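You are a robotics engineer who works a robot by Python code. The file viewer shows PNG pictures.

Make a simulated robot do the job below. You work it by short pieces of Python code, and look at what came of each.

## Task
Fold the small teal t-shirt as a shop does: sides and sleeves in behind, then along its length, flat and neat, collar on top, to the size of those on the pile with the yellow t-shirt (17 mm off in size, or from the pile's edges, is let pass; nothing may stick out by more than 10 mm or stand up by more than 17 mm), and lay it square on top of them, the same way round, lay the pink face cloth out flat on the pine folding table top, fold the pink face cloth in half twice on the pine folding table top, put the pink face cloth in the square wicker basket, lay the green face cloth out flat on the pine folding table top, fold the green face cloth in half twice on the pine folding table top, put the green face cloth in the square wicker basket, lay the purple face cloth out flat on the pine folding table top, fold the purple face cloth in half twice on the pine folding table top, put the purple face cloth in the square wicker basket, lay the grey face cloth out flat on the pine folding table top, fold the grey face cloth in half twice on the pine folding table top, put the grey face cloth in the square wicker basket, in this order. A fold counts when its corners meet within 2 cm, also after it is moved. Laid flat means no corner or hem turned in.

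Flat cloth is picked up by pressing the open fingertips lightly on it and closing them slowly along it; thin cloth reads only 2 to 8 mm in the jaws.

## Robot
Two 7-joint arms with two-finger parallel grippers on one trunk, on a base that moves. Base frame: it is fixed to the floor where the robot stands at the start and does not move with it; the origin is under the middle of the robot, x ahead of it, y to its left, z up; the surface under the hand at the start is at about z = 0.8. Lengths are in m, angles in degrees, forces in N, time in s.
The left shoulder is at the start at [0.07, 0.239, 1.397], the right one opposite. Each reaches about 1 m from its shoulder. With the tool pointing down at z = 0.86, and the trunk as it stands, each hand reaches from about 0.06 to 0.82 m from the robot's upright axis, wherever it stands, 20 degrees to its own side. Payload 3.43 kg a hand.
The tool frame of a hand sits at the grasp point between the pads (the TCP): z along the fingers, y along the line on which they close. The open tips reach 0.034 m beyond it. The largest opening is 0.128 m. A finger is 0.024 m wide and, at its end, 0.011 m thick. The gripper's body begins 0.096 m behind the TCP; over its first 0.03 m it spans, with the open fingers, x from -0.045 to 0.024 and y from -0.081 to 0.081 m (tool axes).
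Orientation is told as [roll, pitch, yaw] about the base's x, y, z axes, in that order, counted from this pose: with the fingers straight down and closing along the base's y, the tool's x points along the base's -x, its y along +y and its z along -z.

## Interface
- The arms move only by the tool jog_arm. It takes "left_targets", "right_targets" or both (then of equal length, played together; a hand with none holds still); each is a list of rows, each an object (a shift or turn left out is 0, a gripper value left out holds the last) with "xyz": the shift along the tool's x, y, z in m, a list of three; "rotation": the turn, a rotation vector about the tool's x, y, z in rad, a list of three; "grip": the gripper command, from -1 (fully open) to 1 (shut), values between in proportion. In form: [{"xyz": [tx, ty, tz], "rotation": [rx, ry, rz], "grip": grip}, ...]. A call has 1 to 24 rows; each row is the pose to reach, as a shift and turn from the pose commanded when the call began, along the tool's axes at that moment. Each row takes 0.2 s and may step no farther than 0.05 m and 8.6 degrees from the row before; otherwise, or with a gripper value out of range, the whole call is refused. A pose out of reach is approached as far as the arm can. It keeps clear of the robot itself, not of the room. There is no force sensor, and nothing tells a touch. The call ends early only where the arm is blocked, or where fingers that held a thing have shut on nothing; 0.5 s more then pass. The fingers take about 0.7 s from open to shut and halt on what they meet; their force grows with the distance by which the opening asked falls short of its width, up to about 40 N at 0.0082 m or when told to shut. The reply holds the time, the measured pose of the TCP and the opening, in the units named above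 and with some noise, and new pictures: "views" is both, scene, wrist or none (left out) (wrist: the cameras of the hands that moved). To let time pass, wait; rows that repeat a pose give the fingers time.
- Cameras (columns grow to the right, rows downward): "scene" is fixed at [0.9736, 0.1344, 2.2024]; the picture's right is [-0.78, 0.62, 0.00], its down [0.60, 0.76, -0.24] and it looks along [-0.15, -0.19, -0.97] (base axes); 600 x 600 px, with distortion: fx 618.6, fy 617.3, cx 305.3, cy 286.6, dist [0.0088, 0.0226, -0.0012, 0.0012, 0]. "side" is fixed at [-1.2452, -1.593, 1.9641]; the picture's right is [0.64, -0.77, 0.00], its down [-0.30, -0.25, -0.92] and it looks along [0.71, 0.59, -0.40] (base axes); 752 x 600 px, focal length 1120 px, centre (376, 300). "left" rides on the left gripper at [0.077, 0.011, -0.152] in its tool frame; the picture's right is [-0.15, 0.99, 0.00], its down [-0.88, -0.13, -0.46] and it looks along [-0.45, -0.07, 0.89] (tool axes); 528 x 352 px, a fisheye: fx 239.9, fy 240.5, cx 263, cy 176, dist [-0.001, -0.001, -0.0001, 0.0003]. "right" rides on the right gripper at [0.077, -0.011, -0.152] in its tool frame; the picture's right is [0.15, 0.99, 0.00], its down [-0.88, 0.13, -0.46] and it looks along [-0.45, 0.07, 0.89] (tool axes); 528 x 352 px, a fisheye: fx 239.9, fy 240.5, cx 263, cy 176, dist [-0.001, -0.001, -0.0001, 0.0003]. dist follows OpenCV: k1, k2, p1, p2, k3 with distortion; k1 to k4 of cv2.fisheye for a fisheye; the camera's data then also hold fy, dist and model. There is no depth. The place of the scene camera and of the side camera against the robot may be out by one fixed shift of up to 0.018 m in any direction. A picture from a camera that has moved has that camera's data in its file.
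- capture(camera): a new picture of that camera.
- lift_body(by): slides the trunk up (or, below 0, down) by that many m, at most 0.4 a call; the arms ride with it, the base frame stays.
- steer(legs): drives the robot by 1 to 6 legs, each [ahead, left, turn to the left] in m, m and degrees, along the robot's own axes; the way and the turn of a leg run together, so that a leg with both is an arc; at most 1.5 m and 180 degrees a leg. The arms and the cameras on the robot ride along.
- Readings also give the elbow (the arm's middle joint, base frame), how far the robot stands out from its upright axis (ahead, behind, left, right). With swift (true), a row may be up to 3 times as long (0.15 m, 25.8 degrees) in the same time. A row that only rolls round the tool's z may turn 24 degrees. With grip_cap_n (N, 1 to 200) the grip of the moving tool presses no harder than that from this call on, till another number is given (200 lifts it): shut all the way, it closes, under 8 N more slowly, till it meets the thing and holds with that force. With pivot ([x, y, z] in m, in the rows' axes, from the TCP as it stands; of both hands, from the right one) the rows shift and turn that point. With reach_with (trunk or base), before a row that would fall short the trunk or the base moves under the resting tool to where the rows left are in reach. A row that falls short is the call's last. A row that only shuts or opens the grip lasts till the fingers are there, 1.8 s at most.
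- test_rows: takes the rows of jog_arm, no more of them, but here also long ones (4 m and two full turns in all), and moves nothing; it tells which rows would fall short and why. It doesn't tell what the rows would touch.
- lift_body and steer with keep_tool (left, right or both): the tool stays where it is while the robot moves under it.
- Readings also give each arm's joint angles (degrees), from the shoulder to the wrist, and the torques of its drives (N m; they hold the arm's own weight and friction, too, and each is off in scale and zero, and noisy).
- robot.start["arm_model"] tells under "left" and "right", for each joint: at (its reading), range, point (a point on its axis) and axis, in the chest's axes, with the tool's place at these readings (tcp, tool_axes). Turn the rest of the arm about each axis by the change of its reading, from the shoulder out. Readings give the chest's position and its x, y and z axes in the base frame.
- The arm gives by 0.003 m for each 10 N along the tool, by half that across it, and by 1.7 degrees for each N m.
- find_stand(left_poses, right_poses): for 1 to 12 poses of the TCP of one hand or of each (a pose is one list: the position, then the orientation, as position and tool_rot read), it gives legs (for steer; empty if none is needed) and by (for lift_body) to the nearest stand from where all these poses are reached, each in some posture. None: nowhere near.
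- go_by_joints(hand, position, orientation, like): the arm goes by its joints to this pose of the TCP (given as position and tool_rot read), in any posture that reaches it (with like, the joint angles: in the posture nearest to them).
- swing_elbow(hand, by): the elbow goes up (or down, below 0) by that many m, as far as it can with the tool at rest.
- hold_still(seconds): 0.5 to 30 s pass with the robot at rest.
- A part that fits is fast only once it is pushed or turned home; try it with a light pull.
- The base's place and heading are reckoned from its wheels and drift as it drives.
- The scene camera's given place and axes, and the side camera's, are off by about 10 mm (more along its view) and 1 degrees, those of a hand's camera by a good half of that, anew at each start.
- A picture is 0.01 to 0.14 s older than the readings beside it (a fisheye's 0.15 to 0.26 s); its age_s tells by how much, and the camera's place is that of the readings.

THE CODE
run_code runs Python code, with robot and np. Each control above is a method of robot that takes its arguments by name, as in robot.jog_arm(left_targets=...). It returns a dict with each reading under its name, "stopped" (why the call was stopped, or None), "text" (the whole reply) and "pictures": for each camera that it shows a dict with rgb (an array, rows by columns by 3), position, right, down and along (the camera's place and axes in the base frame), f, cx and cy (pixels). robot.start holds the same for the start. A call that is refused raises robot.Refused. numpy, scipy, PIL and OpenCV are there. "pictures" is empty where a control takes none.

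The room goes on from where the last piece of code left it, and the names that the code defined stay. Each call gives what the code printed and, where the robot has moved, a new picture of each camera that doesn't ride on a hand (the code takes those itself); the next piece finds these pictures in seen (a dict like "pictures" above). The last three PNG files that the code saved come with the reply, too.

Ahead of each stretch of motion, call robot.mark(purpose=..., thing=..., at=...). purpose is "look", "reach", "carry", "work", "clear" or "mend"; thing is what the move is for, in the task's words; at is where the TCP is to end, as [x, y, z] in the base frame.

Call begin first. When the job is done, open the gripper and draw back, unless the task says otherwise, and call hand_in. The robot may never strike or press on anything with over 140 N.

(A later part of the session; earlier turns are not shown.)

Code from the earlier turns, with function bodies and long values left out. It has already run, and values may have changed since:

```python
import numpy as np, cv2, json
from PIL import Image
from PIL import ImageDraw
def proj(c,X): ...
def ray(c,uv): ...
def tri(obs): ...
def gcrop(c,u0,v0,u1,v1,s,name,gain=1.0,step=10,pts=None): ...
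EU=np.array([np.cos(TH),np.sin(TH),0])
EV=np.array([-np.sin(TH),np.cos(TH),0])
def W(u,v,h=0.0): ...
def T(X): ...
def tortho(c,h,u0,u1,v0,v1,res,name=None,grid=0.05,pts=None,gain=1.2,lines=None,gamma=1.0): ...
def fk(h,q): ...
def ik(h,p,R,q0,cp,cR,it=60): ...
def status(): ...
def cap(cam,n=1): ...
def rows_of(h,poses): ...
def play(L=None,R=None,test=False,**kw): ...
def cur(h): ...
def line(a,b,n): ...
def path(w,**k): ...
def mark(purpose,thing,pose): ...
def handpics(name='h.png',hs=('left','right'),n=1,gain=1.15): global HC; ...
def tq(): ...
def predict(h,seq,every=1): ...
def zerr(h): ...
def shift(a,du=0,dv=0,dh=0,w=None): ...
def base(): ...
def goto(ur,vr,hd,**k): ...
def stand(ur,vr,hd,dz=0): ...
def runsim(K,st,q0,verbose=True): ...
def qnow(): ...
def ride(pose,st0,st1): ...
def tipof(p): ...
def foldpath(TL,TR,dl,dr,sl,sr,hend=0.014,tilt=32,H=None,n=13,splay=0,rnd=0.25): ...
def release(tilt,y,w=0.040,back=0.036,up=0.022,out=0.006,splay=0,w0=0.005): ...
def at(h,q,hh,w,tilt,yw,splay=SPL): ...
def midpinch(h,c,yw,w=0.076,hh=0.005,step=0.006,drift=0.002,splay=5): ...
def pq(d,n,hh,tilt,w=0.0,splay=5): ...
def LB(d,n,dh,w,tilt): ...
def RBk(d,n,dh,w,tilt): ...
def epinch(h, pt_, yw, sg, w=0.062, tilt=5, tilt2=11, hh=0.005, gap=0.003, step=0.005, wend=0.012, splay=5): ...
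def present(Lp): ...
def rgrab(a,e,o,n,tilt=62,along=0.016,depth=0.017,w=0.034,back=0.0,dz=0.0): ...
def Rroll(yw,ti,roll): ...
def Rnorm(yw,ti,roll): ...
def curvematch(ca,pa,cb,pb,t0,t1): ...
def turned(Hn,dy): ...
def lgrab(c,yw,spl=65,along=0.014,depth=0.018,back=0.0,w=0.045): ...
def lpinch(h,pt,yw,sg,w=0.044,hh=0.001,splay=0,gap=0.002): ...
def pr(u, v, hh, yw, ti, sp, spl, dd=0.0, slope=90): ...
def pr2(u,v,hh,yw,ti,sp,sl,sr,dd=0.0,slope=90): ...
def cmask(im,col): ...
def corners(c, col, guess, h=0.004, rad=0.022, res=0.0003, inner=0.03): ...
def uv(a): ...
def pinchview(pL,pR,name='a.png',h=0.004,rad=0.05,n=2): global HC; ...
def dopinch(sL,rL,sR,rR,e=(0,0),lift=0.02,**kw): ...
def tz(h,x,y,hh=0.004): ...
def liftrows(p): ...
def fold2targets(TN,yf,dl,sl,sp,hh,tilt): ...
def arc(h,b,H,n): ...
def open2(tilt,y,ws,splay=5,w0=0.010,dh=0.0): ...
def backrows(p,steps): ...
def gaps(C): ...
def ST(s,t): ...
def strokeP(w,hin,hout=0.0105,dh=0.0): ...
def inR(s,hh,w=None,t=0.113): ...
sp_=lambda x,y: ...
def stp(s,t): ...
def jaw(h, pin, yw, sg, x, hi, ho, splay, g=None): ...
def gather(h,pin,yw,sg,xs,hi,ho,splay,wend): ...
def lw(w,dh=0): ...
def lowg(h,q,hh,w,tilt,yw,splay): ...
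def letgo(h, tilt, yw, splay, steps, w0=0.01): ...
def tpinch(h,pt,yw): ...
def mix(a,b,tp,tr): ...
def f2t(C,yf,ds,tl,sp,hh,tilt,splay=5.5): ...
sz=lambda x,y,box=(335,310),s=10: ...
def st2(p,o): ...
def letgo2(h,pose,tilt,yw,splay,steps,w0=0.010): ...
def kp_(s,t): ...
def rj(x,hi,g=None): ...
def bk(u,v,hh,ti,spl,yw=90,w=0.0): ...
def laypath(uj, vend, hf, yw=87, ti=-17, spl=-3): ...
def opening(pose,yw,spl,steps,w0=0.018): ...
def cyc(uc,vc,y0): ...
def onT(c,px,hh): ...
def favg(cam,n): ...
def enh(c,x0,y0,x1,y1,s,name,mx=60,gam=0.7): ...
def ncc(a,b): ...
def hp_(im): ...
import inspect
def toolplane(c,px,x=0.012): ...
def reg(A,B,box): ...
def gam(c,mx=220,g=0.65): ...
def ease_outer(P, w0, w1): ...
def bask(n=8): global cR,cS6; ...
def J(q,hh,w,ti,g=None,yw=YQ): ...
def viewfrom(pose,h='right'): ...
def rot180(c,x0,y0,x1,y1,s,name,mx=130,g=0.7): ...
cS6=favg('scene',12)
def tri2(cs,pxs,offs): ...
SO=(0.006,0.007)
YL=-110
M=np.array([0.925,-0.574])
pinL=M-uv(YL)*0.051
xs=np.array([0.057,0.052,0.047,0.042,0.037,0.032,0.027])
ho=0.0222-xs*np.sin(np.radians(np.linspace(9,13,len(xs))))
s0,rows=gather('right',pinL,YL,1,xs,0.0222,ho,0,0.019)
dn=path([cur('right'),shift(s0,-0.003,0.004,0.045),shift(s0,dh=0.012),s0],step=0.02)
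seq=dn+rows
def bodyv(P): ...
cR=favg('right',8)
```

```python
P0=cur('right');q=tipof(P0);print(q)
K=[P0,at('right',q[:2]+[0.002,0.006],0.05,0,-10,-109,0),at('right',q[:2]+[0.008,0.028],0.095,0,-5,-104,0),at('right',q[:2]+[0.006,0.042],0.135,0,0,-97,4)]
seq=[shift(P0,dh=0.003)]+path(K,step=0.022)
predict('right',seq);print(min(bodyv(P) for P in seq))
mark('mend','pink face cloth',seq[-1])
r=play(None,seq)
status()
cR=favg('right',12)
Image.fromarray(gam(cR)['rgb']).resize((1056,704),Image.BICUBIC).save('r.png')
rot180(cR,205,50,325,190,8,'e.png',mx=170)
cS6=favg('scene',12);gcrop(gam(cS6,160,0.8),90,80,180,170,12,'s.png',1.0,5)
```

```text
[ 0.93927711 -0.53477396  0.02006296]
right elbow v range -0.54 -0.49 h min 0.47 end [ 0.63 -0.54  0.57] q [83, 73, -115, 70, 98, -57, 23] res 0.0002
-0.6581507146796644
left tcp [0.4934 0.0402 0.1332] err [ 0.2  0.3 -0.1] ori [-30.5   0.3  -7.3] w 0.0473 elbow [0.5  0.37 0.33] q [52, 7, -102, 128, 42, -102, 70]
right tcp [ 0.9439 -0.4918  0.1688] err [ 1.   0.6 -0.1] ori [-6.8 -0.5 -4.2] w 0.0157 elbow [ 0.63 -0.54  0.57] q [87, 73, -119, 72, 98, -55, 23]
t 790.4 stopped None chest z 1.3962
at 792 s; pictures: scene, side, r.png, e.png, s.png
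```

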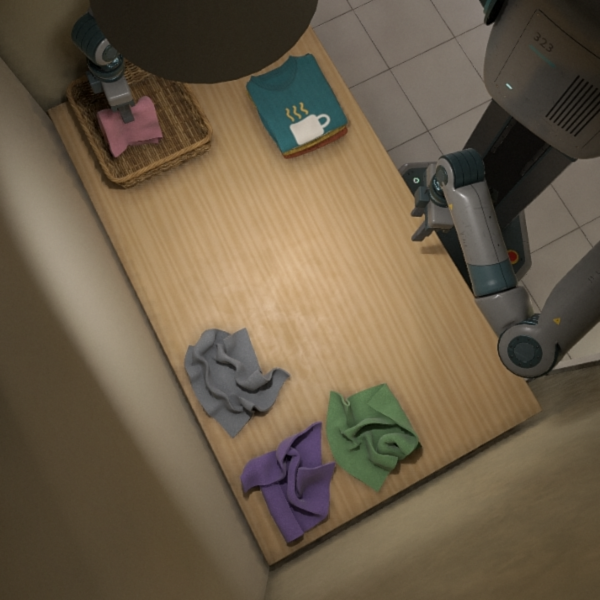

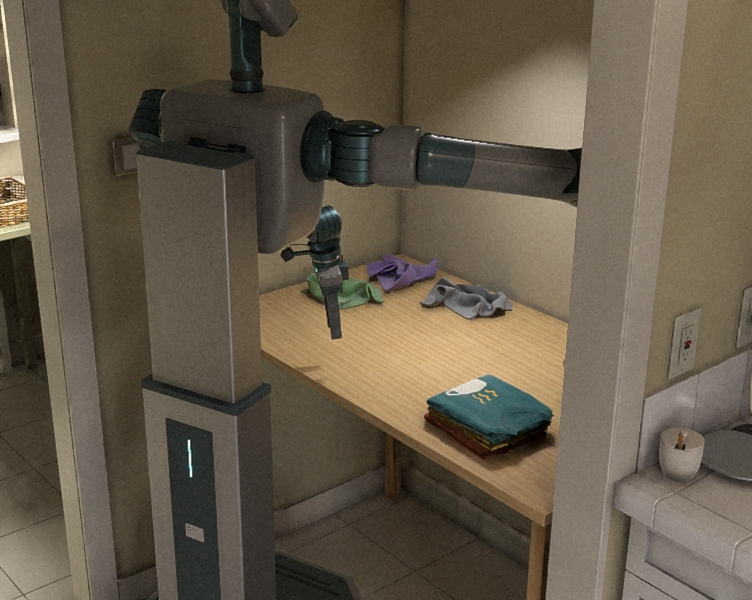

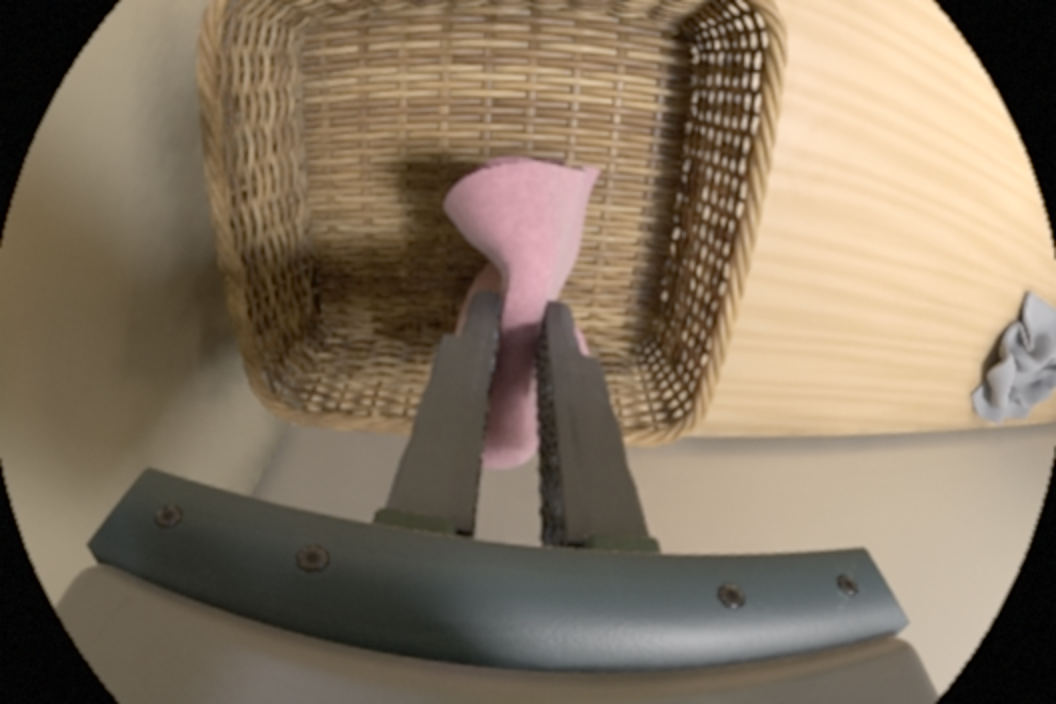

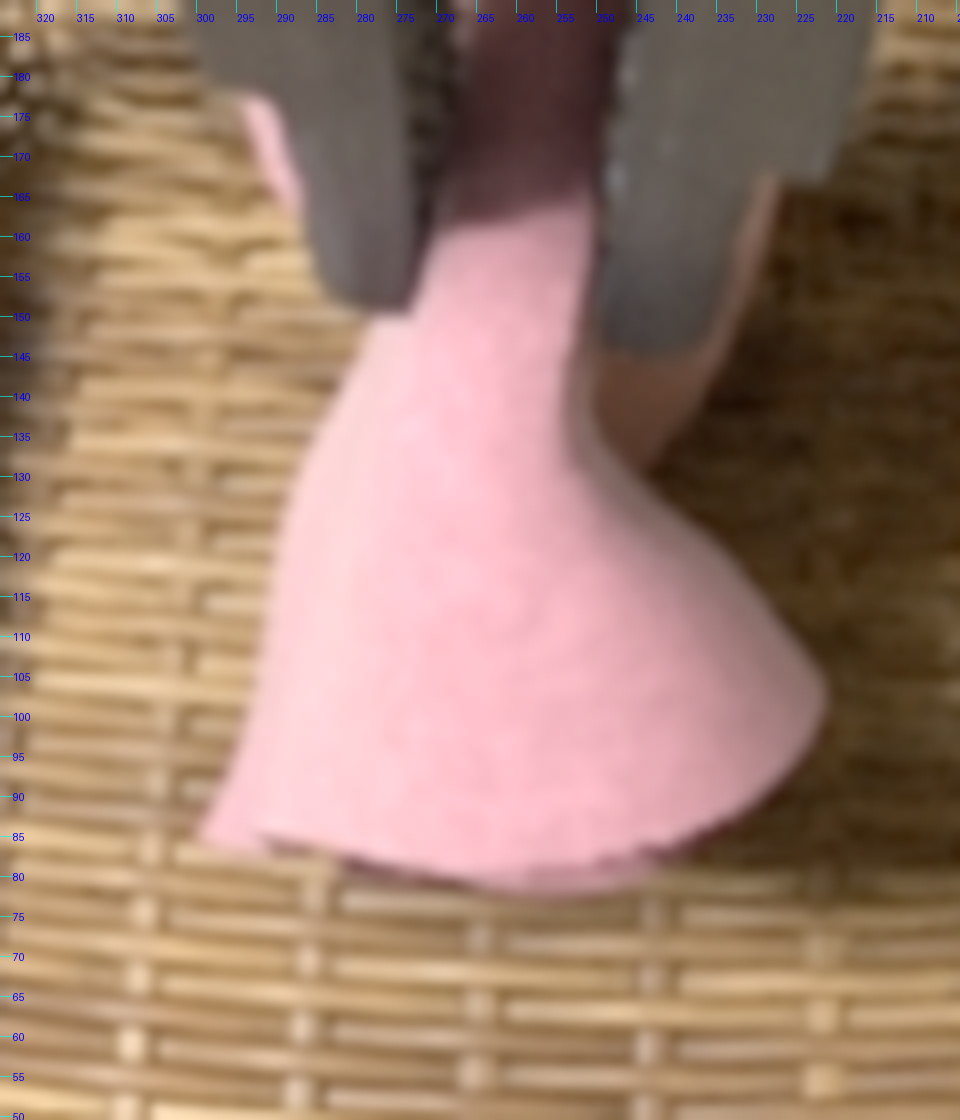

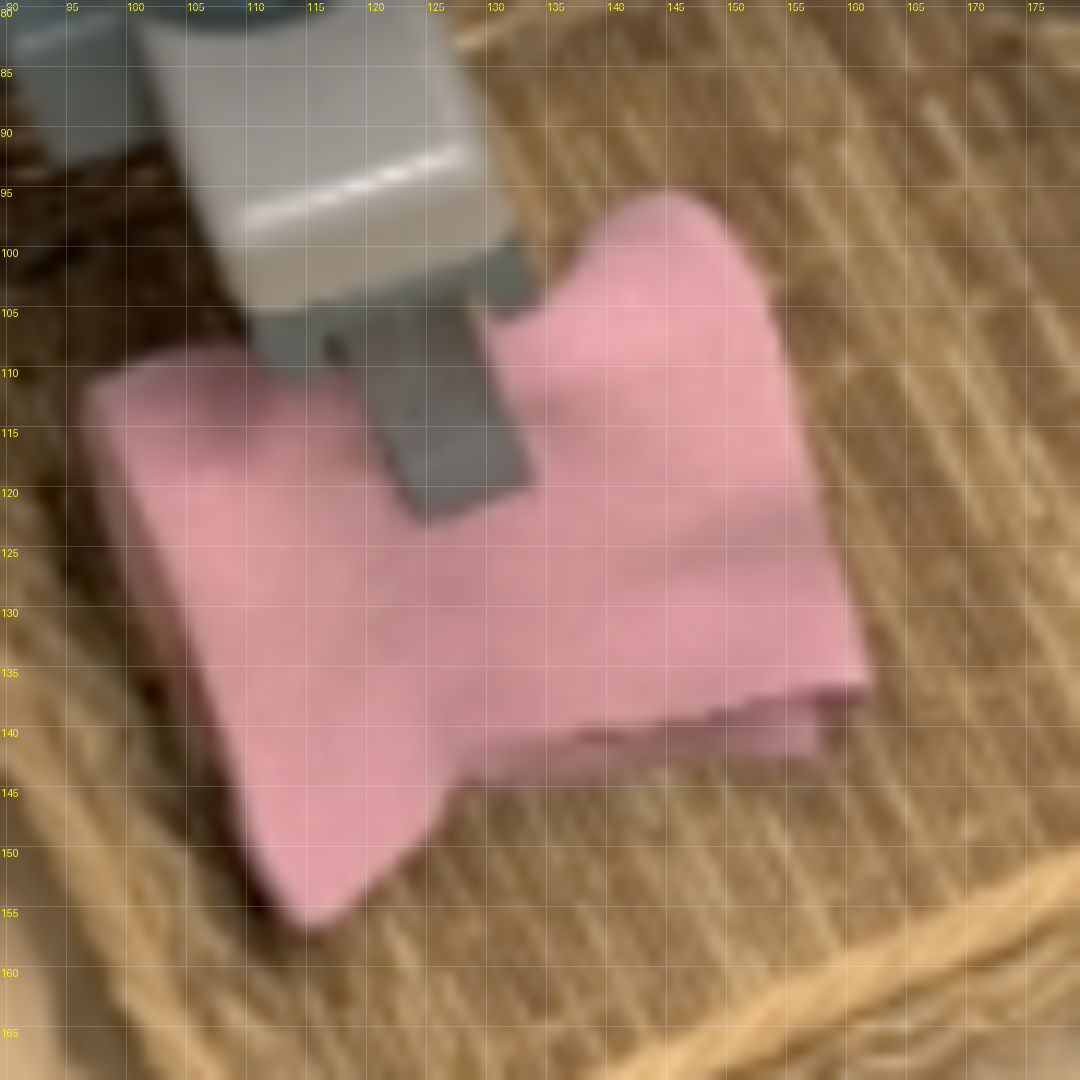

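```python
P0=cur('right');q=tipof(P0);print(q)
Pv=at('right',(0.90,-0.30),0.20,0,-42,-90,6)
K=[P0,at('right',(0.94,-0.48),0.215,0,-2,-96,4),at('right',(0.92,-0.37),0.225,0,-20,-93,5),Pv]
seq=path(K,step=0.035,ang=6)
predict('right',seq);print(min(bodyv(P) for P in seq),viewfrom(Pv).round(3),len(seq))
print(proj(cap('side',1),W(0.85,-0.28,0.12)))
```

```text
[ 0.94527711 -0.49277396  0.135     ]
right elbow v range -0.57 -0.54 h min 0.57 end [ 0.59 -0.57  0.57] q [81, 80, -111, 84, 143, -47, -6] res 0.0
-0.5757481289716506 [ 0.804 -0.427  0.324] 10
[[544.55988757 327.20661277]]
at 792 s; pictures: none, as the robot has not moved
```

```python
mark('look','pink face cloth',Pv)
r=play(None,seq)
status()
cR=favg('right',12)
Image.fromarray(gam(cR)['rgb']).resize((1056,704),Image.BICUBIC).save('r.png')
cD=favg('side',12);gcrop(gam(cD,200,0.8),500,270,590,360,12,'d.png',1.0,5)
cS6=favg('scene',12);x,y=proj(cS6,W(0.90,-0.28,0.16))[0].astype(int);gcrop(gam(cS6,190,0.8),x-45,y-45,x+45,y+45,12,'s.png',1.0,5)
```

```text
left tcp [0.4935 0.0402 0.1334] err [0.3 0.4 0.1] ori [-30.6   0.3  -7.3] w 0.0473 elbow [0.5  0.37 0.33] q [52, 7, -102, 128, 42, -102, 70]
right tcp [ 0.8973 -0.3214  0.2249] err [ 0.9  1.2 -0.2] ori [-5.4 41.7 -8. ] w 0.0154 elbow [ 0.59 -0.57  0.57] q [80, 80, -110, 85, 142, -46, -5]
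t 794.4 stopped None chest z 1.396
at 796 s; pictures: scene, side, r.png, d.png, s.png
```

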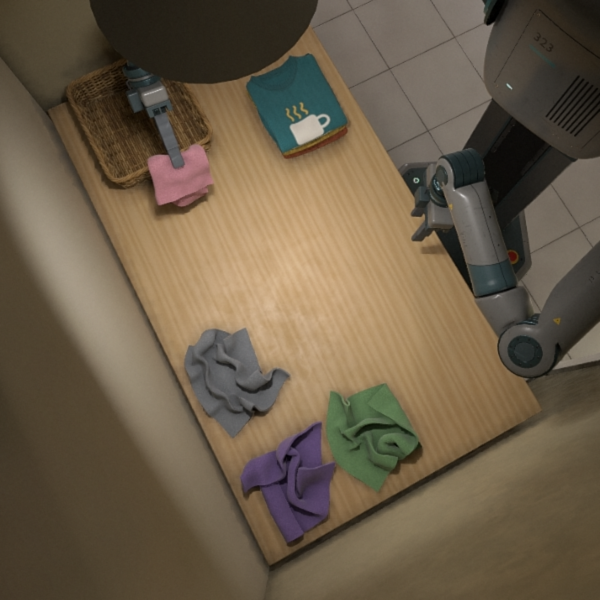

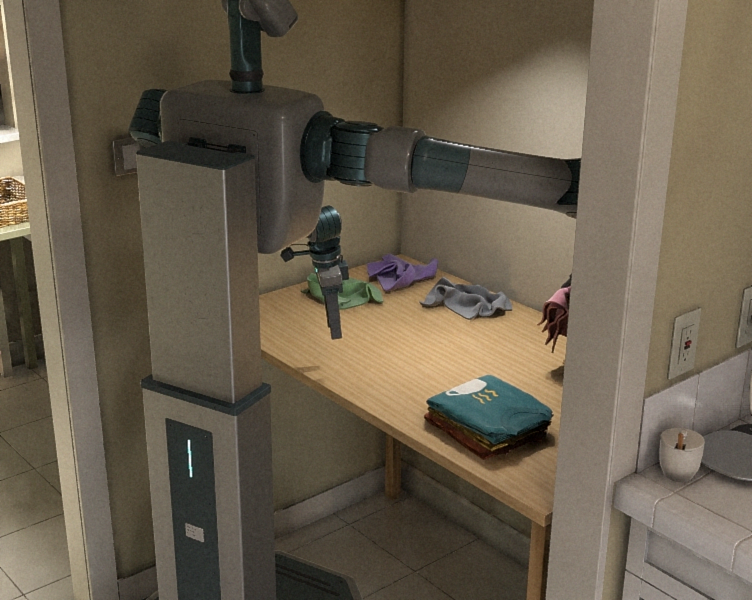

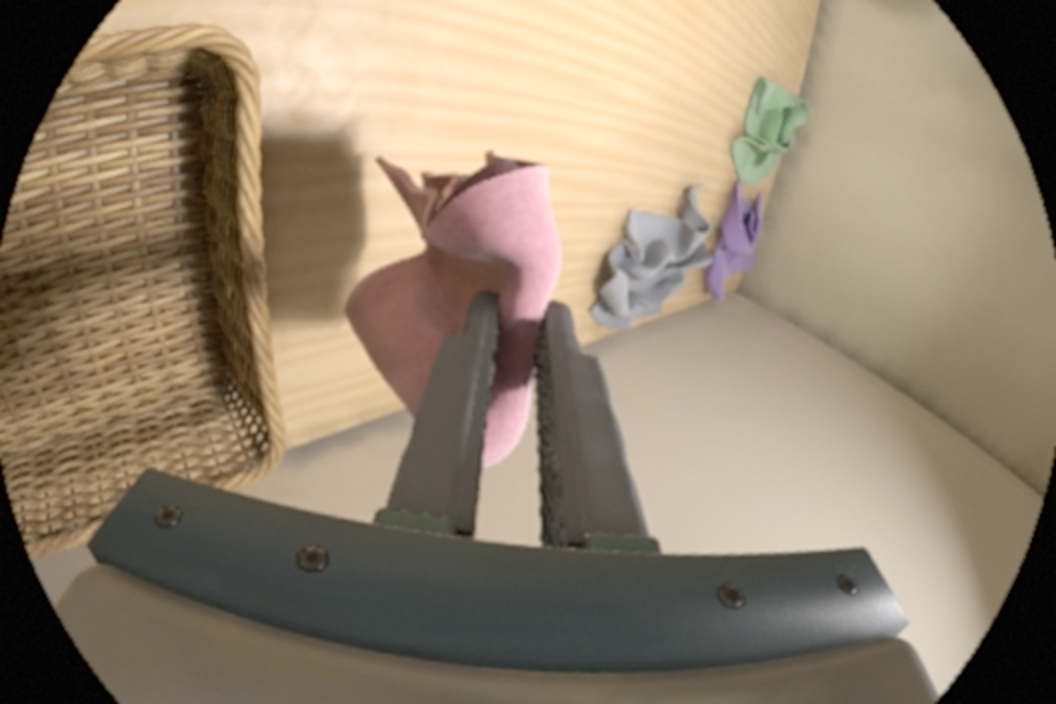

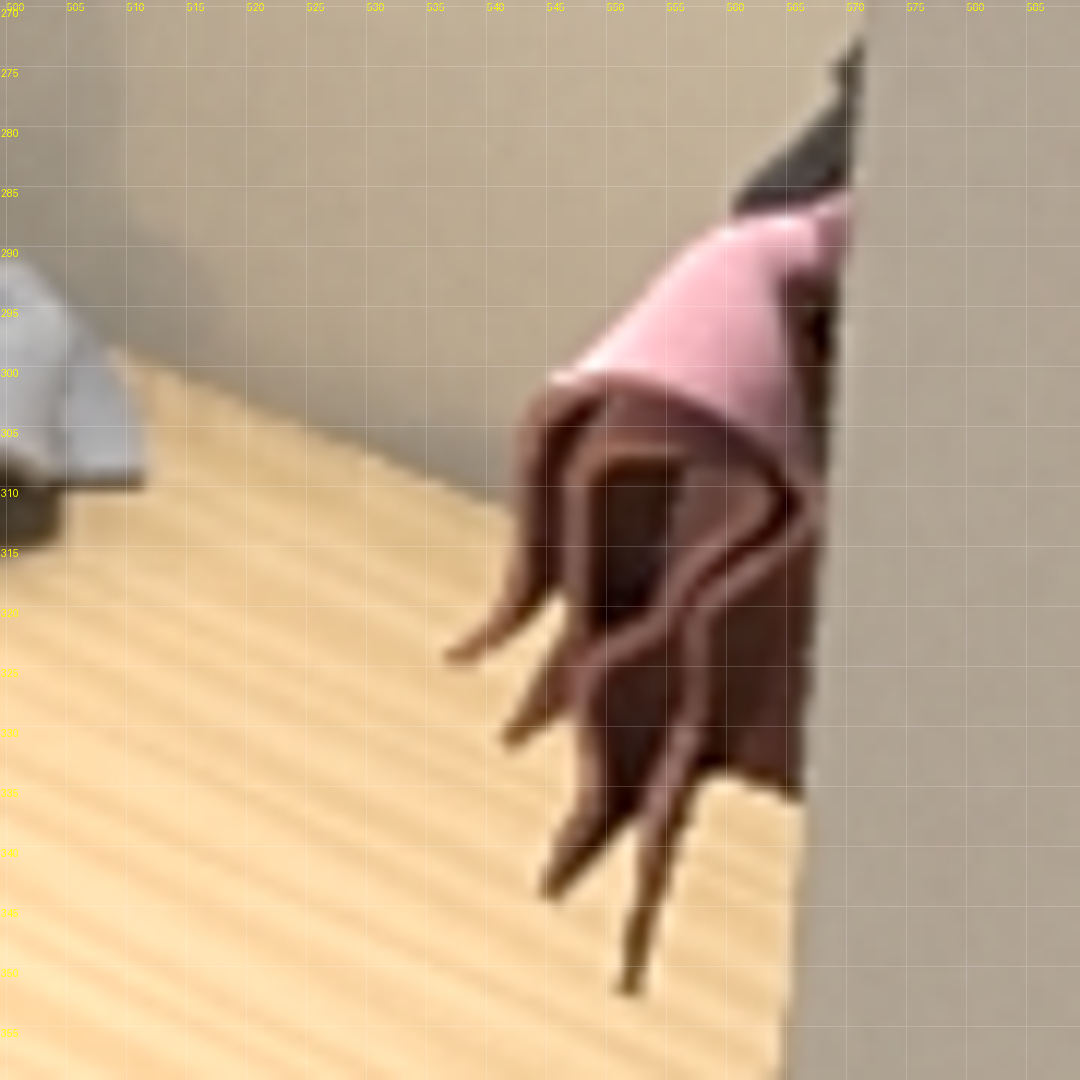

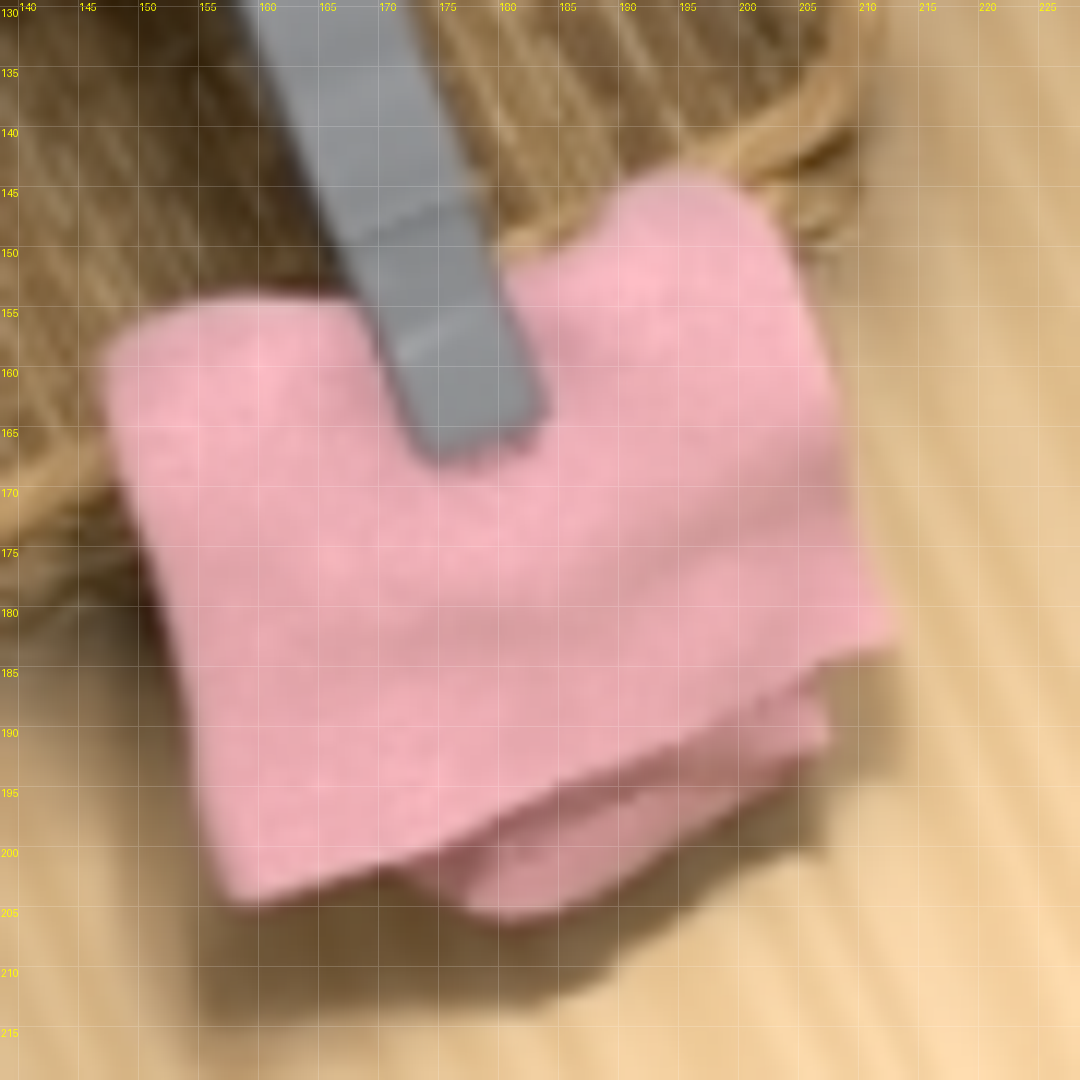

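```python
def sim1(h,keys,st,q,dz=0,show_=True,n=8):
    cp,cR_=stand(*st,dz);prev=None;out=[]
    for nm,P in keys:
        seq=[P] if prev is None else line(prev,P,n);worst=0;ev=[]
        for p,R,w in seq: q,e,el=ik(h,p,R,q,cp,cR_);worst=max(worst,e);ev.append(T(el)[1])
        wr=cR_.T@(cp+cR_@fk(h,q)[2][5]-cp)
        if show_: print('  ',nm.ljust(6),'el',T(el).round(2),'ev',round(min(ev),2),round(max(ev),2),'wrist(chest)',wr.round(2),'q',q.round().astype(int).tolist(),'' if worst<1e-3 else 'RES %.3f'%worst)
        prev=P
    return q
q0=qnow()
for st in [(0.03,-0.05,0),(-0.03,-0.05,0),(0.03,-0.05,15),(0.10,-0.05,10)]:
  for psi,vj in [(0,-0.02),(25,-0.02)]:
    print(st,psi,vj)
    keys=[('now',cur('right')),('f2s',at('right',(0.55,-0.17),0.003,0,6,90,5.5)),('f2e',at('right',(0.55,0.04),0.02,0,-18,90,5.5)),
      ('up',at('right',(0.48,-0.10),0.12,0.05,15,45,0)),
      ('pre',at('right',np.array([0.425,vj])-uv(psi)*0.04,0.03,0.05,65,psi,0)),('grasp',at('right',(0.425,vj),0.0,0.05,70,psi,0)),
      ('hang',at('right',(0.55,-0.10),0.2,0,0,0,0))]
    sim1('right',keys[1:],st,np.array([80,60,-115,100,70,-70,-120.]))
```

```text
(0.03, -0.05, 0) 0 -0.02
   f2s    el [ 0.46 -0.47  0.44] ev -0.47 -0.47 wrist(chest) [ 0.54 -0.15 -0.33] q [67, 29, -109, 91, 75, -58, -112] 
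   f2e    el [ 0.47 -0.16  0.43] ev -0.43 -0.16 wrist(chest) [ 0.54  0.17 -0.32] q [67, -13, -112, 56, 80, -83, -103] 
   up     el [ 0.46 -0.48  0.46] ev -0.48 -0.21 wrist(chest) [ 0.39 -0.1  -0.22] q [69, 30, -106, 125, 47, -72, -32] 
   pre    el [ 0.28 -0.32  0.21] ev -0.47 -0.32 wrist(chest) [ 0.1   0.03 -0.45] q [27, 8, -117, 103, -40, -111, 18] 
   grasp  el [ 0.29 -0.32  0.21] ev -0.32 -0.32 wrist(chest) [ 0.14  0.03 -0.51] q [27, 7, -118, 93, -42, -105, 23] 
   hang   el [ 0.45 -0.41  0.38] ev -0.41 -0.34 wrist(chest) [ 0.51 -0.05 -0.13] q [56, 20, -66, 109, 62, -108, -13] 
(0.03, -0.05, 0) 25 -0.02
   f2s    el [ 0.46 -0.47  0.44] ev -0.47 -0.47 wrist(chest) [ 0.54 -0.15 -0.33] q [67, 29, -109, 91, 75, -58, -112] 
   f2e    el [ 0.47 -0.16  0.43] ev -0.43 -0.16 wrist(chest) [ 0.54  0.17 -0.32] q [67, -13, -112, 56, 80, -83, -103] 
   up     el [ 0.46 -0.48  0.46] ev -0.48 -0.21 wrist(chest) [ 0.39 -0.1  -0.22] q [69, 30, -106, 125, 47, -72, -32] 
   pre    el [ 0.27 -0.45  0.24] ev -0.48 -0.45 wrist(chest) [ 0.13 -0.09 -0.45] q [26, 26, -114, 113, -51, -80, 7] 
   grasp  el [ 0.27 -0.43  0.23] ev -0.45 -0.43 wrist(chest) [ 0.16 -0.08 -0.51] q [27, 23, -113, 101, -56, -76, 15] 
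   hang   el [ 0.46 -0.42  0.4 ] ev -0.45 -0.42 wrist(chest) [ 0.51 -0.05 -0.13] q [59, 22, -71, 109, 65, -104, -11] 
(-0.03, -0.05, 0) 0 -0.02
   f2s    el [ 0.41 -0.44  0.44] ev -0.44 -0.44 wrist(chest) [ 0.6  -0.15 -0.33] q [68, 25, -107, 79, 82, -59, -123] 
   f2e    el [ 0.4  -0.12  0.43] ev -0.41 -0.12 wrist(chest) [ 0.6   0.17 -0.32] q [66, -19, -112, 35, 83, -82, -118] 
   up     el [ 0.41 -0.47  0.48] ev -0.47 -0.18 wrist(chest) [ 0.45 -0.1  -0.22] q [73, 29, -106, 116, 54, -65, -39] 
   pre    el [ 0.25 -0.33  0.23] ev -0.47 -0.33 wrist(chest) [ 0.16  0.03 -0.45] q [31, 9, -114, 102, -36, -105, 18] 
   grasp  el [ 0.25 -0.32  0.23] ev -0.33 -0.32 wrist(chest) [ 0.2   0.03 -0.51] q [31, 8, -114, 91, -39, -99, 24] 
   hang   el [ 0.41 -0.4   0.42] ev -0.41 -0.35 wrist(chest) [ 0.57 -0.05 -0.13] q [62, 20, -71, 97, 65, -101, -19] 
(-0.03, -0.05, 0) 25 -0.02
   f2s    el [ 0.41 -0.44  0.44] ev -0.44 -0.44 wrist(chest) [ 0.6  -0.15 -0.33] q [68, 25, -107, 79, 82, -59, -123] 
   f2e    el [ 0.4  -0.12  0.43] ev -0.41 -0.12 wrist(chest) [ 0.6   0.17 -0.32] q [66, -19, -112, 35, 83, -82, -118] 
   up     el [ 0.41 -0.47  0.48] ev -0.47 -0.18 wrist(chest) [ 0.45 -0.1  -0.22] q [73, 29, -106, 116, 54, -65, -39] 
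   pre    el [ 0.22 -0.46  0.25] ev -0.49 -0.46 wrist(chest) [ 0.19 -0.09 -0.45] q [29, 27, -108, 111, -47, -73, 6] 
   grasp  el [ 0.23 -0.43  0.24] ev -0.45 -0.43 wrist(chest) [ 0.22 -0.08 -0.51] q [29, 23, -107, 98, -53, -68, 15] 
   hang   el [ 0.42 -0.41  0.43] ev -0.45 -0.41 wrist(chest) [ 0.57 -0.05 -0.13] q [65, 20, -75, 97, 67, -98, -18] 
(0.03, -0.05, 15) 0 -0.02
   f2s    el [ 0.51 -0.47  0.46] ev -0.47 -0.47 wrist(chest) [ 0.48 -0.28 -0.33] q [66, 47, -111, 103, 70, -53, -102] 
   f2e    el [ 0.55 -0.17  0.44] ev -0.44 -0.17 wrist(chest) [ 0.57  0.03 -0.32] q [69, 6, -111, 74, 80, -81, -90] 
   up     el [ 0.51 -0.47  0.46] ev -0.47 -0.22 wrist(chest) [ 0.36 -0.2  -0.22] q [66, 46, -106, 135, 40, -73, -23] 
   pre    el [ 0.3  -0.32  0.2 ] ev -0.45 -0.32 wrist(chest) [ 0.11  0.   -0.45] q [17, 16, -105, 106, -48, -115, 17] 
   grasp  el [ 0.31 -0.31  0.2 ] ev -0.32 -0.31 wrist(chest) [ 0.14 -0.01 -0.51] q [19, 16, -105, 97, -48, -109, 22] 
   hang   el [ 0.48 -0.41  0.35] ev -0.41 -0.34 wrist(chest) [ 0.48 -0.18 -0.13] q [44, 35, -51, 121, 61, -114, -8] 
(0.03, -0.05, 15) 25 -0.02
   f2s    el [ 0.51 -0.47  0.46] ev -0.47 -0.47 wrist(chest) [ 0.48 -0.28 -0.33] q [66, 47, -111, 103, 70, -53, -102] 
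   f2e    el [ 0.55 -0.17  0.44] ev -0.44 -0.17 wrist(chest) [ 0.57  0.03 -0.32] q [69, 6, -111, 74, 80, -81, -90] 
   up     el [ 0.51 -0.47  0.46] ev -0.47 -0.22 wrist(chest) [ 0.36 -0.2  -0.22] q [66, 46, -106, 135, 40, -73, -23] 
   pre    el [ 0.34 -0.41  0.24] ev -0.47 -0.41 wrist(chest) [ 0.1  -0.12 -0.45] q [23, 30, -114, 115, -54, -93, 14] 
   grasp  el [ 0.35 -0.39  0.24] ev -0.41 -0.39 wrist(chest) [ 0.13 -0.12 -0.51] q [24, 28, -113, 104, -56, -89, 21] 
   hang   el [ 0.51 -0.43  0.43] ev -0.44 -0.41 wrist(chest) [ 0.48 -0.18 -0.13] q [58, 41, -71, 121, 68, -99, -1] 
(0.1, -0.05, 10) 0 -0.02
   f2s    el [ 0.55 -0.49  0.44] ev -0.49 -0.49 wrist(chest) [ 0.44 -0.23 -0.33] q [64, 43, -112, 110, 62, -56, -94] 
   f2e    el [ 0.59 -0.18  0.42] ev -0.45 -0.18 wrist(chest) [ 0.49  0.09 -0.32] q [66, 1, -110, 81, 76, -84, -83] 
   up     el [ 0.55 -0.46  0.42] ev -0.46 -0.22 wrist(chest) [ 0.3  -0.16 -0.22] q [61, 39, -107, 140, 35, -82, -18] 
   pre    el [ 0.29 -0.32  0.18] ev -0.44 -0.32 wrist(chest) [ 0.04  0.02 -0.45] q [11, 12, -108, 104, -55, -114, 13] 
   grasp  el [ 0.3  -0.32  0.18] ev -0.32 -0.32 wrist(chest) [ 0.07  0.02 -0.51] q [13, 12, -107, 95, -56, -109, 19] 
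   hang   el [ 0.53 -0.41  0.34] ev -0.41 -0.34 wrist(chest) [ 0.43 -0.13 -0.13] q [45, 30, -59, 128, 61, -115, 1] 
(0.1, -0.05, 10) 25 -0.02
   f2s    el [ 0.55 -0.49  0.44] ev -0.49 -0.49 wrist(chest) [ 0.44 -0.23 -0.33] q [64, 43, -112, 110, 62, -56, -94] 
   f2e    el [ 0.59 -0.18  0.42] ev -0.45 -0.18 wrist(chest) [ 0.49  0.09 -0.32] q [66, 1, -110, 81, 76, -84, -83] 
   up     el [ 0.55 -0.46  0.42] ev -0.46 -0.22 wrist(chest) [ 0.3  -0.16 -0.22] q [61, 39, -107, 140, 35, -82, -18] 
   pre    el [ 0.36 -0.4   0.22] ev -0.46 -0.4 wrist(chest) [ 0.04 -0.1  -0.45] q [21, 25, -121, 114, -57, -98, 12] 
   grasp  el [ 0.37 -0.39  0.22] ev -0.4 -0.39 wrist(chest) [ 0.07 -0.09 -0.51] q [22, 23, -120, 104, -59, -94, 19] 
   hang   el [ 0.54 -0.42  0.37] ev -0.43 -0.4 wrist(chest) [ 0.43 -0.13 -0.13] q [51, 33, -66, 128, 64, -109, 4]
at 796 s; pictures: none, as the robot has not moved
```

```python
st0=np.array(base());FS=(0.05,-0.05,0.0)
Pm=at('right',(0.78,-0.07),0.20,0,-5,-72,4)
seq=path([cur('right'),Pm],step=0.04,ang=7);predict('right',seq)
q=runsim([('now',(cur('left'),cur('right'))),('mid',(cur('left'),Pm))],st0,qnow())
Lr,Rr=ride(cur('left'),st0,FS),ride(Pm,st0,FS);print(tipof(Lr),tipof(Rr))
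Lp=at('left',(0.50,0.27),0.10,0.047,0,60,5)
K=[('ride',(Lr,Rr)),('start',(Lp,at('right',(0.54,0.06),0.17,0,0,-90,3))),('end',(Lp,at('right',(0.54,-0.06),0.02,0,-15,-90,3))),
   ('up',(Lp,at('right',(0.56,-0.08),0.10,0.05,0,-90,3))),('rot',(Lp,at('right',(0.58,-0.06),0.10,0.05,0,0,3))),
   ('f2r',(at('left',(0.49,0.0),0.01,0,-6,90,5.5),at('right',(0.58,0.0),0.01,0,-6,90,5.5))),
   ('f2s',(at('left',(0.49,-0.17),0.003,0,6,90,5.5),at('right',(0.58,-0.17),0.003,0,6,90,5.5))),
   ('f2e',(at('left',(0.49,0.05),0.02,0,-18,90,5.5),at('right',(0.58,0.05),0.02,0,-18,90,5.5))),
   ('off',(at('left',(0.52,0.08),0.07,0,-10,80,0),at('right',(0.58,-0.08),0.09,0,10,60,0))),
   ('pr',(at('left',(0.54,0.02),0.014,0,0,60,0),at('right',(0.46,-0.16),0.09,0,45,30,0))),
   ('grasp',(at('left',(0.47,0.0),0.014,0,0,60,0),at('right',(0.425,0.01),0.0,0,70,10,0)))]
runsim(K,FS,q)
# self-collision test with the same relative poses
for stx in [(0.05,-0.05,0),(0.12,-0.05,0)]:
    ks=[at('right',(0.58,-0.08),0.09,0,10,60,0),at('right',(0.46,-0.16),0.09,0,45,30,0),at('right',(0.385,0.0),0.02,0,68,10,0),at('right',(0.425,0.01),0.0,0,70,10,0)]
    ks=[Pm]+[shift(ride(k,stx,st0),0,0,0) for k in ks]
    r=robot.test_rows(right_targets=rows_of('right',[(p,R,0) for p,R,w in ks]));print(stx,r['text'][:700])
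```

```text
right elbow v range -0.57 -0.4 h min 0.57 end [ 0.74 -0.4   0.61] q [96, 50, -121, 120, 77, -59, 74] res 0.0001
now    | l el [0.51 0.37 0.33] q [51, 7, -102, 127, 42, -102, 70]  | r el [ 0.59 -0.57  0.57] q [79, 80, -110, 84, 143, -46, -6]  gap 0.242
mid    | l el [0.51 0.37 0.33] q [51, 7, -102, 127, 42, -102, 70]  | r el [ 0.74 -0.4   0.62] q [96, 49, -122, 120, 77, -59, 74]  gap 0.242
[ 0.33433152 -0.10006292  0.09957486] [ 0.56478692 -0.29711753  0.2       ]
ride   | l el [0.45 0.21 0.33] q [51, 7, -102, 127, 42, -102, 70]  | r el [ 0.42 -0.6   0.62] q [96, 49, -122, 120, 77, -59, 74]  gap 0.242
start  | l el [0.32 0.55 0.49] q [62, 62, -96, 122, 59, -67, 36]  | r el [ 0.55 -0.25  0.57] q [87, -1, -112, 97, 81, -69, 101]  gap 0.134
end    | l el [0.32 0.55 0.49] q [62, 62, -96, 122, 59, -67, 36]  | r el [ 0.51 -0.41  0.46] q [73, 21, -121, 101, 59, -45, 96]  gap 0.301
up     | l el [0.32 0.55 0.49] q [62, 62, -96, 122, 59, -67, 36]  | r el [ 0.54 -0.37  0.54] q [84, 15, -121, 104, 72, -61, 96]  gap 0.272
rot    | l el [0.32 0.55 0.49] q [62, 62, -96, 122, 59, -67, 36]  | r el [ 0.55 -0.34  0.57] q [89, 10, -127, 98, 83, -50, 0]  gap 0.268
f2r    | l el [0.41 0.36 0.34] q [48, 27, -92, 110, 43, -77, 87]  | r el [ 0.53 -0.23  0.49] q [77, -5, -128, 71, 94, -59, -102]  gap 0.031
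f2s    | l el [0.44 0.14 0.32] q [49, -3, -94, 84, 44, -91, 91]  | r el [ 0.52 -0.42  0.51] q [80, 22, -130, 89, 88, -43, -111]  gap 0.031
f2e    | l el [0.37 0.45 0.36] q [46, 41, -89, 114, 46, -61, 79]  | r el [ 0.49 -0.12  0.47] q [73, -20, -129, 51, 99, -73, -106]  gap 0.031
off    | l el [0.42 0.44 0.41] q [57, 39, -91, 112, 63, -71, 64]  | r el [ 0.54 -0.38  0.57] q [89, 15, -131, 104, 69, -43, -51]  gap 0.128
pr     | l el [0.46 0.33 0.39] q [59, 24, -98, 99, 58, -75, 51]  | r el [ 0.38 -0.56  0.39] q [54, 44, -122, 135, -17, -71, 2]  gap 0.209
grasp  | l el [0.45 0.33 0.37] q [56, 23, -100, 108, 52, -79, 62]  | r el [ 0.29 -0.33  0.21] q [24, 10, -116, 95, -49, -96, 18]  gap 0.142
(0.05, -0.05, 0) right hand would fall short: row 4, 5 (row 4: the arm would meet the other arm; short by 0.155 m and 29.0 degrees; another posture of the arm reaches the last pose; with reach_with the robot looks for a place from which the rows are in reach)
(0.12, -0.05, 0) every row is in reach
at 796 s; pictures: scene, side
```

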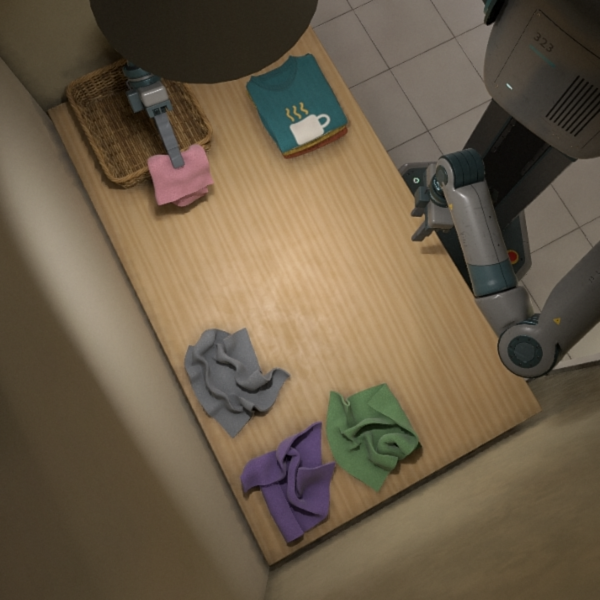

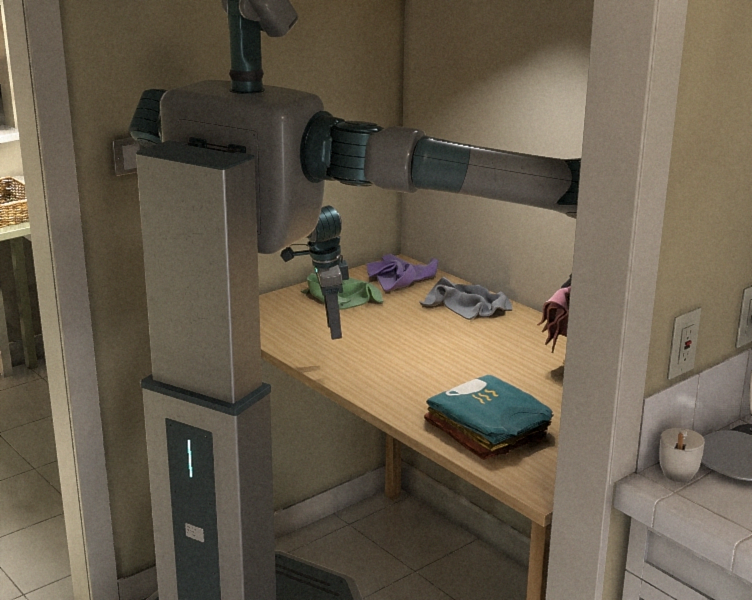

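```python
FS=(0.06,-0.05,0.0)
Pm=at('right',(0.77,-0.01),0.20,0,-5,-70,4)
q=runsim([('now',(cur('left'),cur('right'))),('mid',(cur('left'),Pm))],st0,qnow())
Lr,Rr=ride(cur('left'),st0,FS),ride(Pm,st0,FS);print(tipof(Lr),tipof(Rr))
Lm=at('left',(0.44,0.03),0.10,0.047,0,55,5)
for Lp in [at('left',(0.66,0.20),0.10,0.047,5,50,0),at('left',(0.58,0.16),0.08,0.047,5,70,0),at('left',(0.56,0.14),0.07,0.047,-15,90,0),at('left',(0.56,0.14),0.07,0.047,15,90,0)]:
  K=[('ride',(Lr,Rr)),('m',(Lm,at('right',(0.58,-0.17),0.19,0,0,-90,3))),('start',(Lp,at('right',(0.54,0.01),0.17,0,0,-90,3))),('end',(Lp,at('right',(0.54,-0.10),0.02,0,-15,-90,3)))]
  runsim(K,FS,q);print()
```

```text
now    | l el [0.51 0.37 0.33] q [51, 7, -102, 127, 42, -102, 70]  | r el [ 0.59 -0.57  0.57] q [79, 80, -110, 84, 143, -46, -6]  gap 0.242
mid    | l el [0.51 0.37 0.33] q [51, 7, -102, 127, 42, -102, 70]  | r el [ 0.77 -0.34  0.62] q [96, 41, -121, 118, 78, -58, 79]  gap 0.215
[ 0.34433152 -0.10006292  0.09957486] [ 0.58513016 -0.23717574  0.2       ]
ride   | l el [0.46 0.21 0.33] q [51, 7, -102, 127, 42, -102, 70]  | r el [ 0.47 -0.55  0.62] q [96, 41, -121, 118, 78, -58, 79]  gap 0.215
m      | l el [0.45 0.38 0.38] q [55, 31, -95, 129, 49, -89, 64]  | r el [ 0.52 -0.47  0.62] q [95, 28, -120, 115, 78, -63, 89]  gap 0.168
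start  | l el [0.45 0.44 0.46] q [67, 40, -92, 96, 66, -77, 20]  | r el [ 0.56 -0.3   0.58] q [89, 5, -115, 105, 79, -67, 104]  gap 0.114
end    | l el [0.45 0.44 0.46] q [67, 40, -92, 96, 66, -77, 20]  | r el [ 0.51 -0.45  0.48] q [74, 25, -123, 105, 56, -43, 97]  gap 0.272

ride   | l el [0.46 0.21 0.33] q [51, 7, -102, 127, 42, -102, 70]  | r el [ 0.47 -0.55  0.62] q [96, 41, -121, 118, 78, -58, 79]  gap 0.215
m      | l el [0.45 0.38 0.38] q [55, 31, -95, 129, 49, -89, 64]  | r el [ 0.52 -0.47  0.62] q [95, 28, -120, 115, 78, -63, 89]  gap 0.168
start  | l el [0.44 0.44 0.43] q [60, 40, -90, 108, 59, -83, 51]  | r el [ 0.56 -0.3   0.58] q [89, 5, -115, 105, 79, -67, 104]  gap 0.041
end    | l el [0.44 0.44 0.43] q [60, 40, -90, 108, 59, -83, 51]  | r el [ 0.51 -0.45  0.48] q [74, 25, -123, 105, 56, -43, 97]  gap 0.209

ride   | l el [0.46 0.21 0.33] q [51, 7, -102, 127, 42, -102, 70]  | r el [ 0.47 -0.55  0.62] q [96, 41, -121, 118, 78, -58, 79]  gap 0.215
m      | l el [0.45 0.38 0.38] q [55, 31, -95, 129, 49, -89, 64]  | r el [ 0.52 -0.47  0.62] q [95, 28, -120, 115, 78, -63, 89]  gap 0.168
start  | l el [0.38 0.48 0.41] q [52, 48, -82, 108, 67, -66, 59]  | r el [ 0.56 -0.3   0.58] q [89, 5, -115, 105, 79, -67, 104]  gap 0.106
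end    | l el [0.38 0.48 0.41] q [52, 48, -82, 108, 67, -66, 59]  | r el [ 0.51 -0.45  0.48] q [74, 25, -123, 105, 56, -43, 97]  gap 0.240

ride   | l el [0.46 0.21 0.33] q [51, 7, -102, 127, 42, -102, 70]  | r el [ 0.47 -0.55  0.62] q [96, 41, -121, 118, 78, -58, 79]  gap 0.215
m      | l el [0.45 0.38 0.38] q [55, 31, -95, 129, 49, -89, 64]  | r el [ 0.52 -0.47  0.62] q [95, 28, -120, 115, 78, -63, 89]  gap 0.168
start  | l el [0.45 0.38 0.39] q [57, 31, -89, 105, 55, -97, 76]  | r el [ 0.56 -0.3   0.58] q [89, 5, -115, 105, 79, -67, 104]  gap -0.026
end    | l el [0.45 0.38 0.39] q [57, 31, -89, 105, 55, -97, 76]  | r el [ 0.51 -0.45  0.48] q [74, 25, -123, 105, 56, -43, 97]  gap 0.151
at 796 s; pictures: none, as the robot has not moved
```

```python
seq=path([cur('right'),Pm],step=0.04,ang=7)
mark('mend','pink face cloth',Pm)
r=play(None,seq)
mark('mend','pink face cloth',ride(Pm,st0,FS))
r=goto(*FS)
status()
handpics('h.png',n=2)
```

```text
base [ 0.0553 -0.0492  0.8526] None
left tcp [ 0.3398 -0.0977  0.1332] err [0. 0. 0.] ori [-49.2  -2.1  -6.9] w 0.0473 elbow [0.46 0.21 0.33] q [52, 7, -102, 128, 42, -102, 70]
right tcp [ 0.5842 -0.2363  0.2331] err [0. 0. 0.] ori [ 0.8  5.1 -3.8] w 0.0154 elbow [ 0.47 -0.54  0.62] q [97, 41, -121, 118, 78, -59, 79]
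t 801.9 stopped None chest z 1.3964
at 803 s; pictures: scene, side, h.png
```

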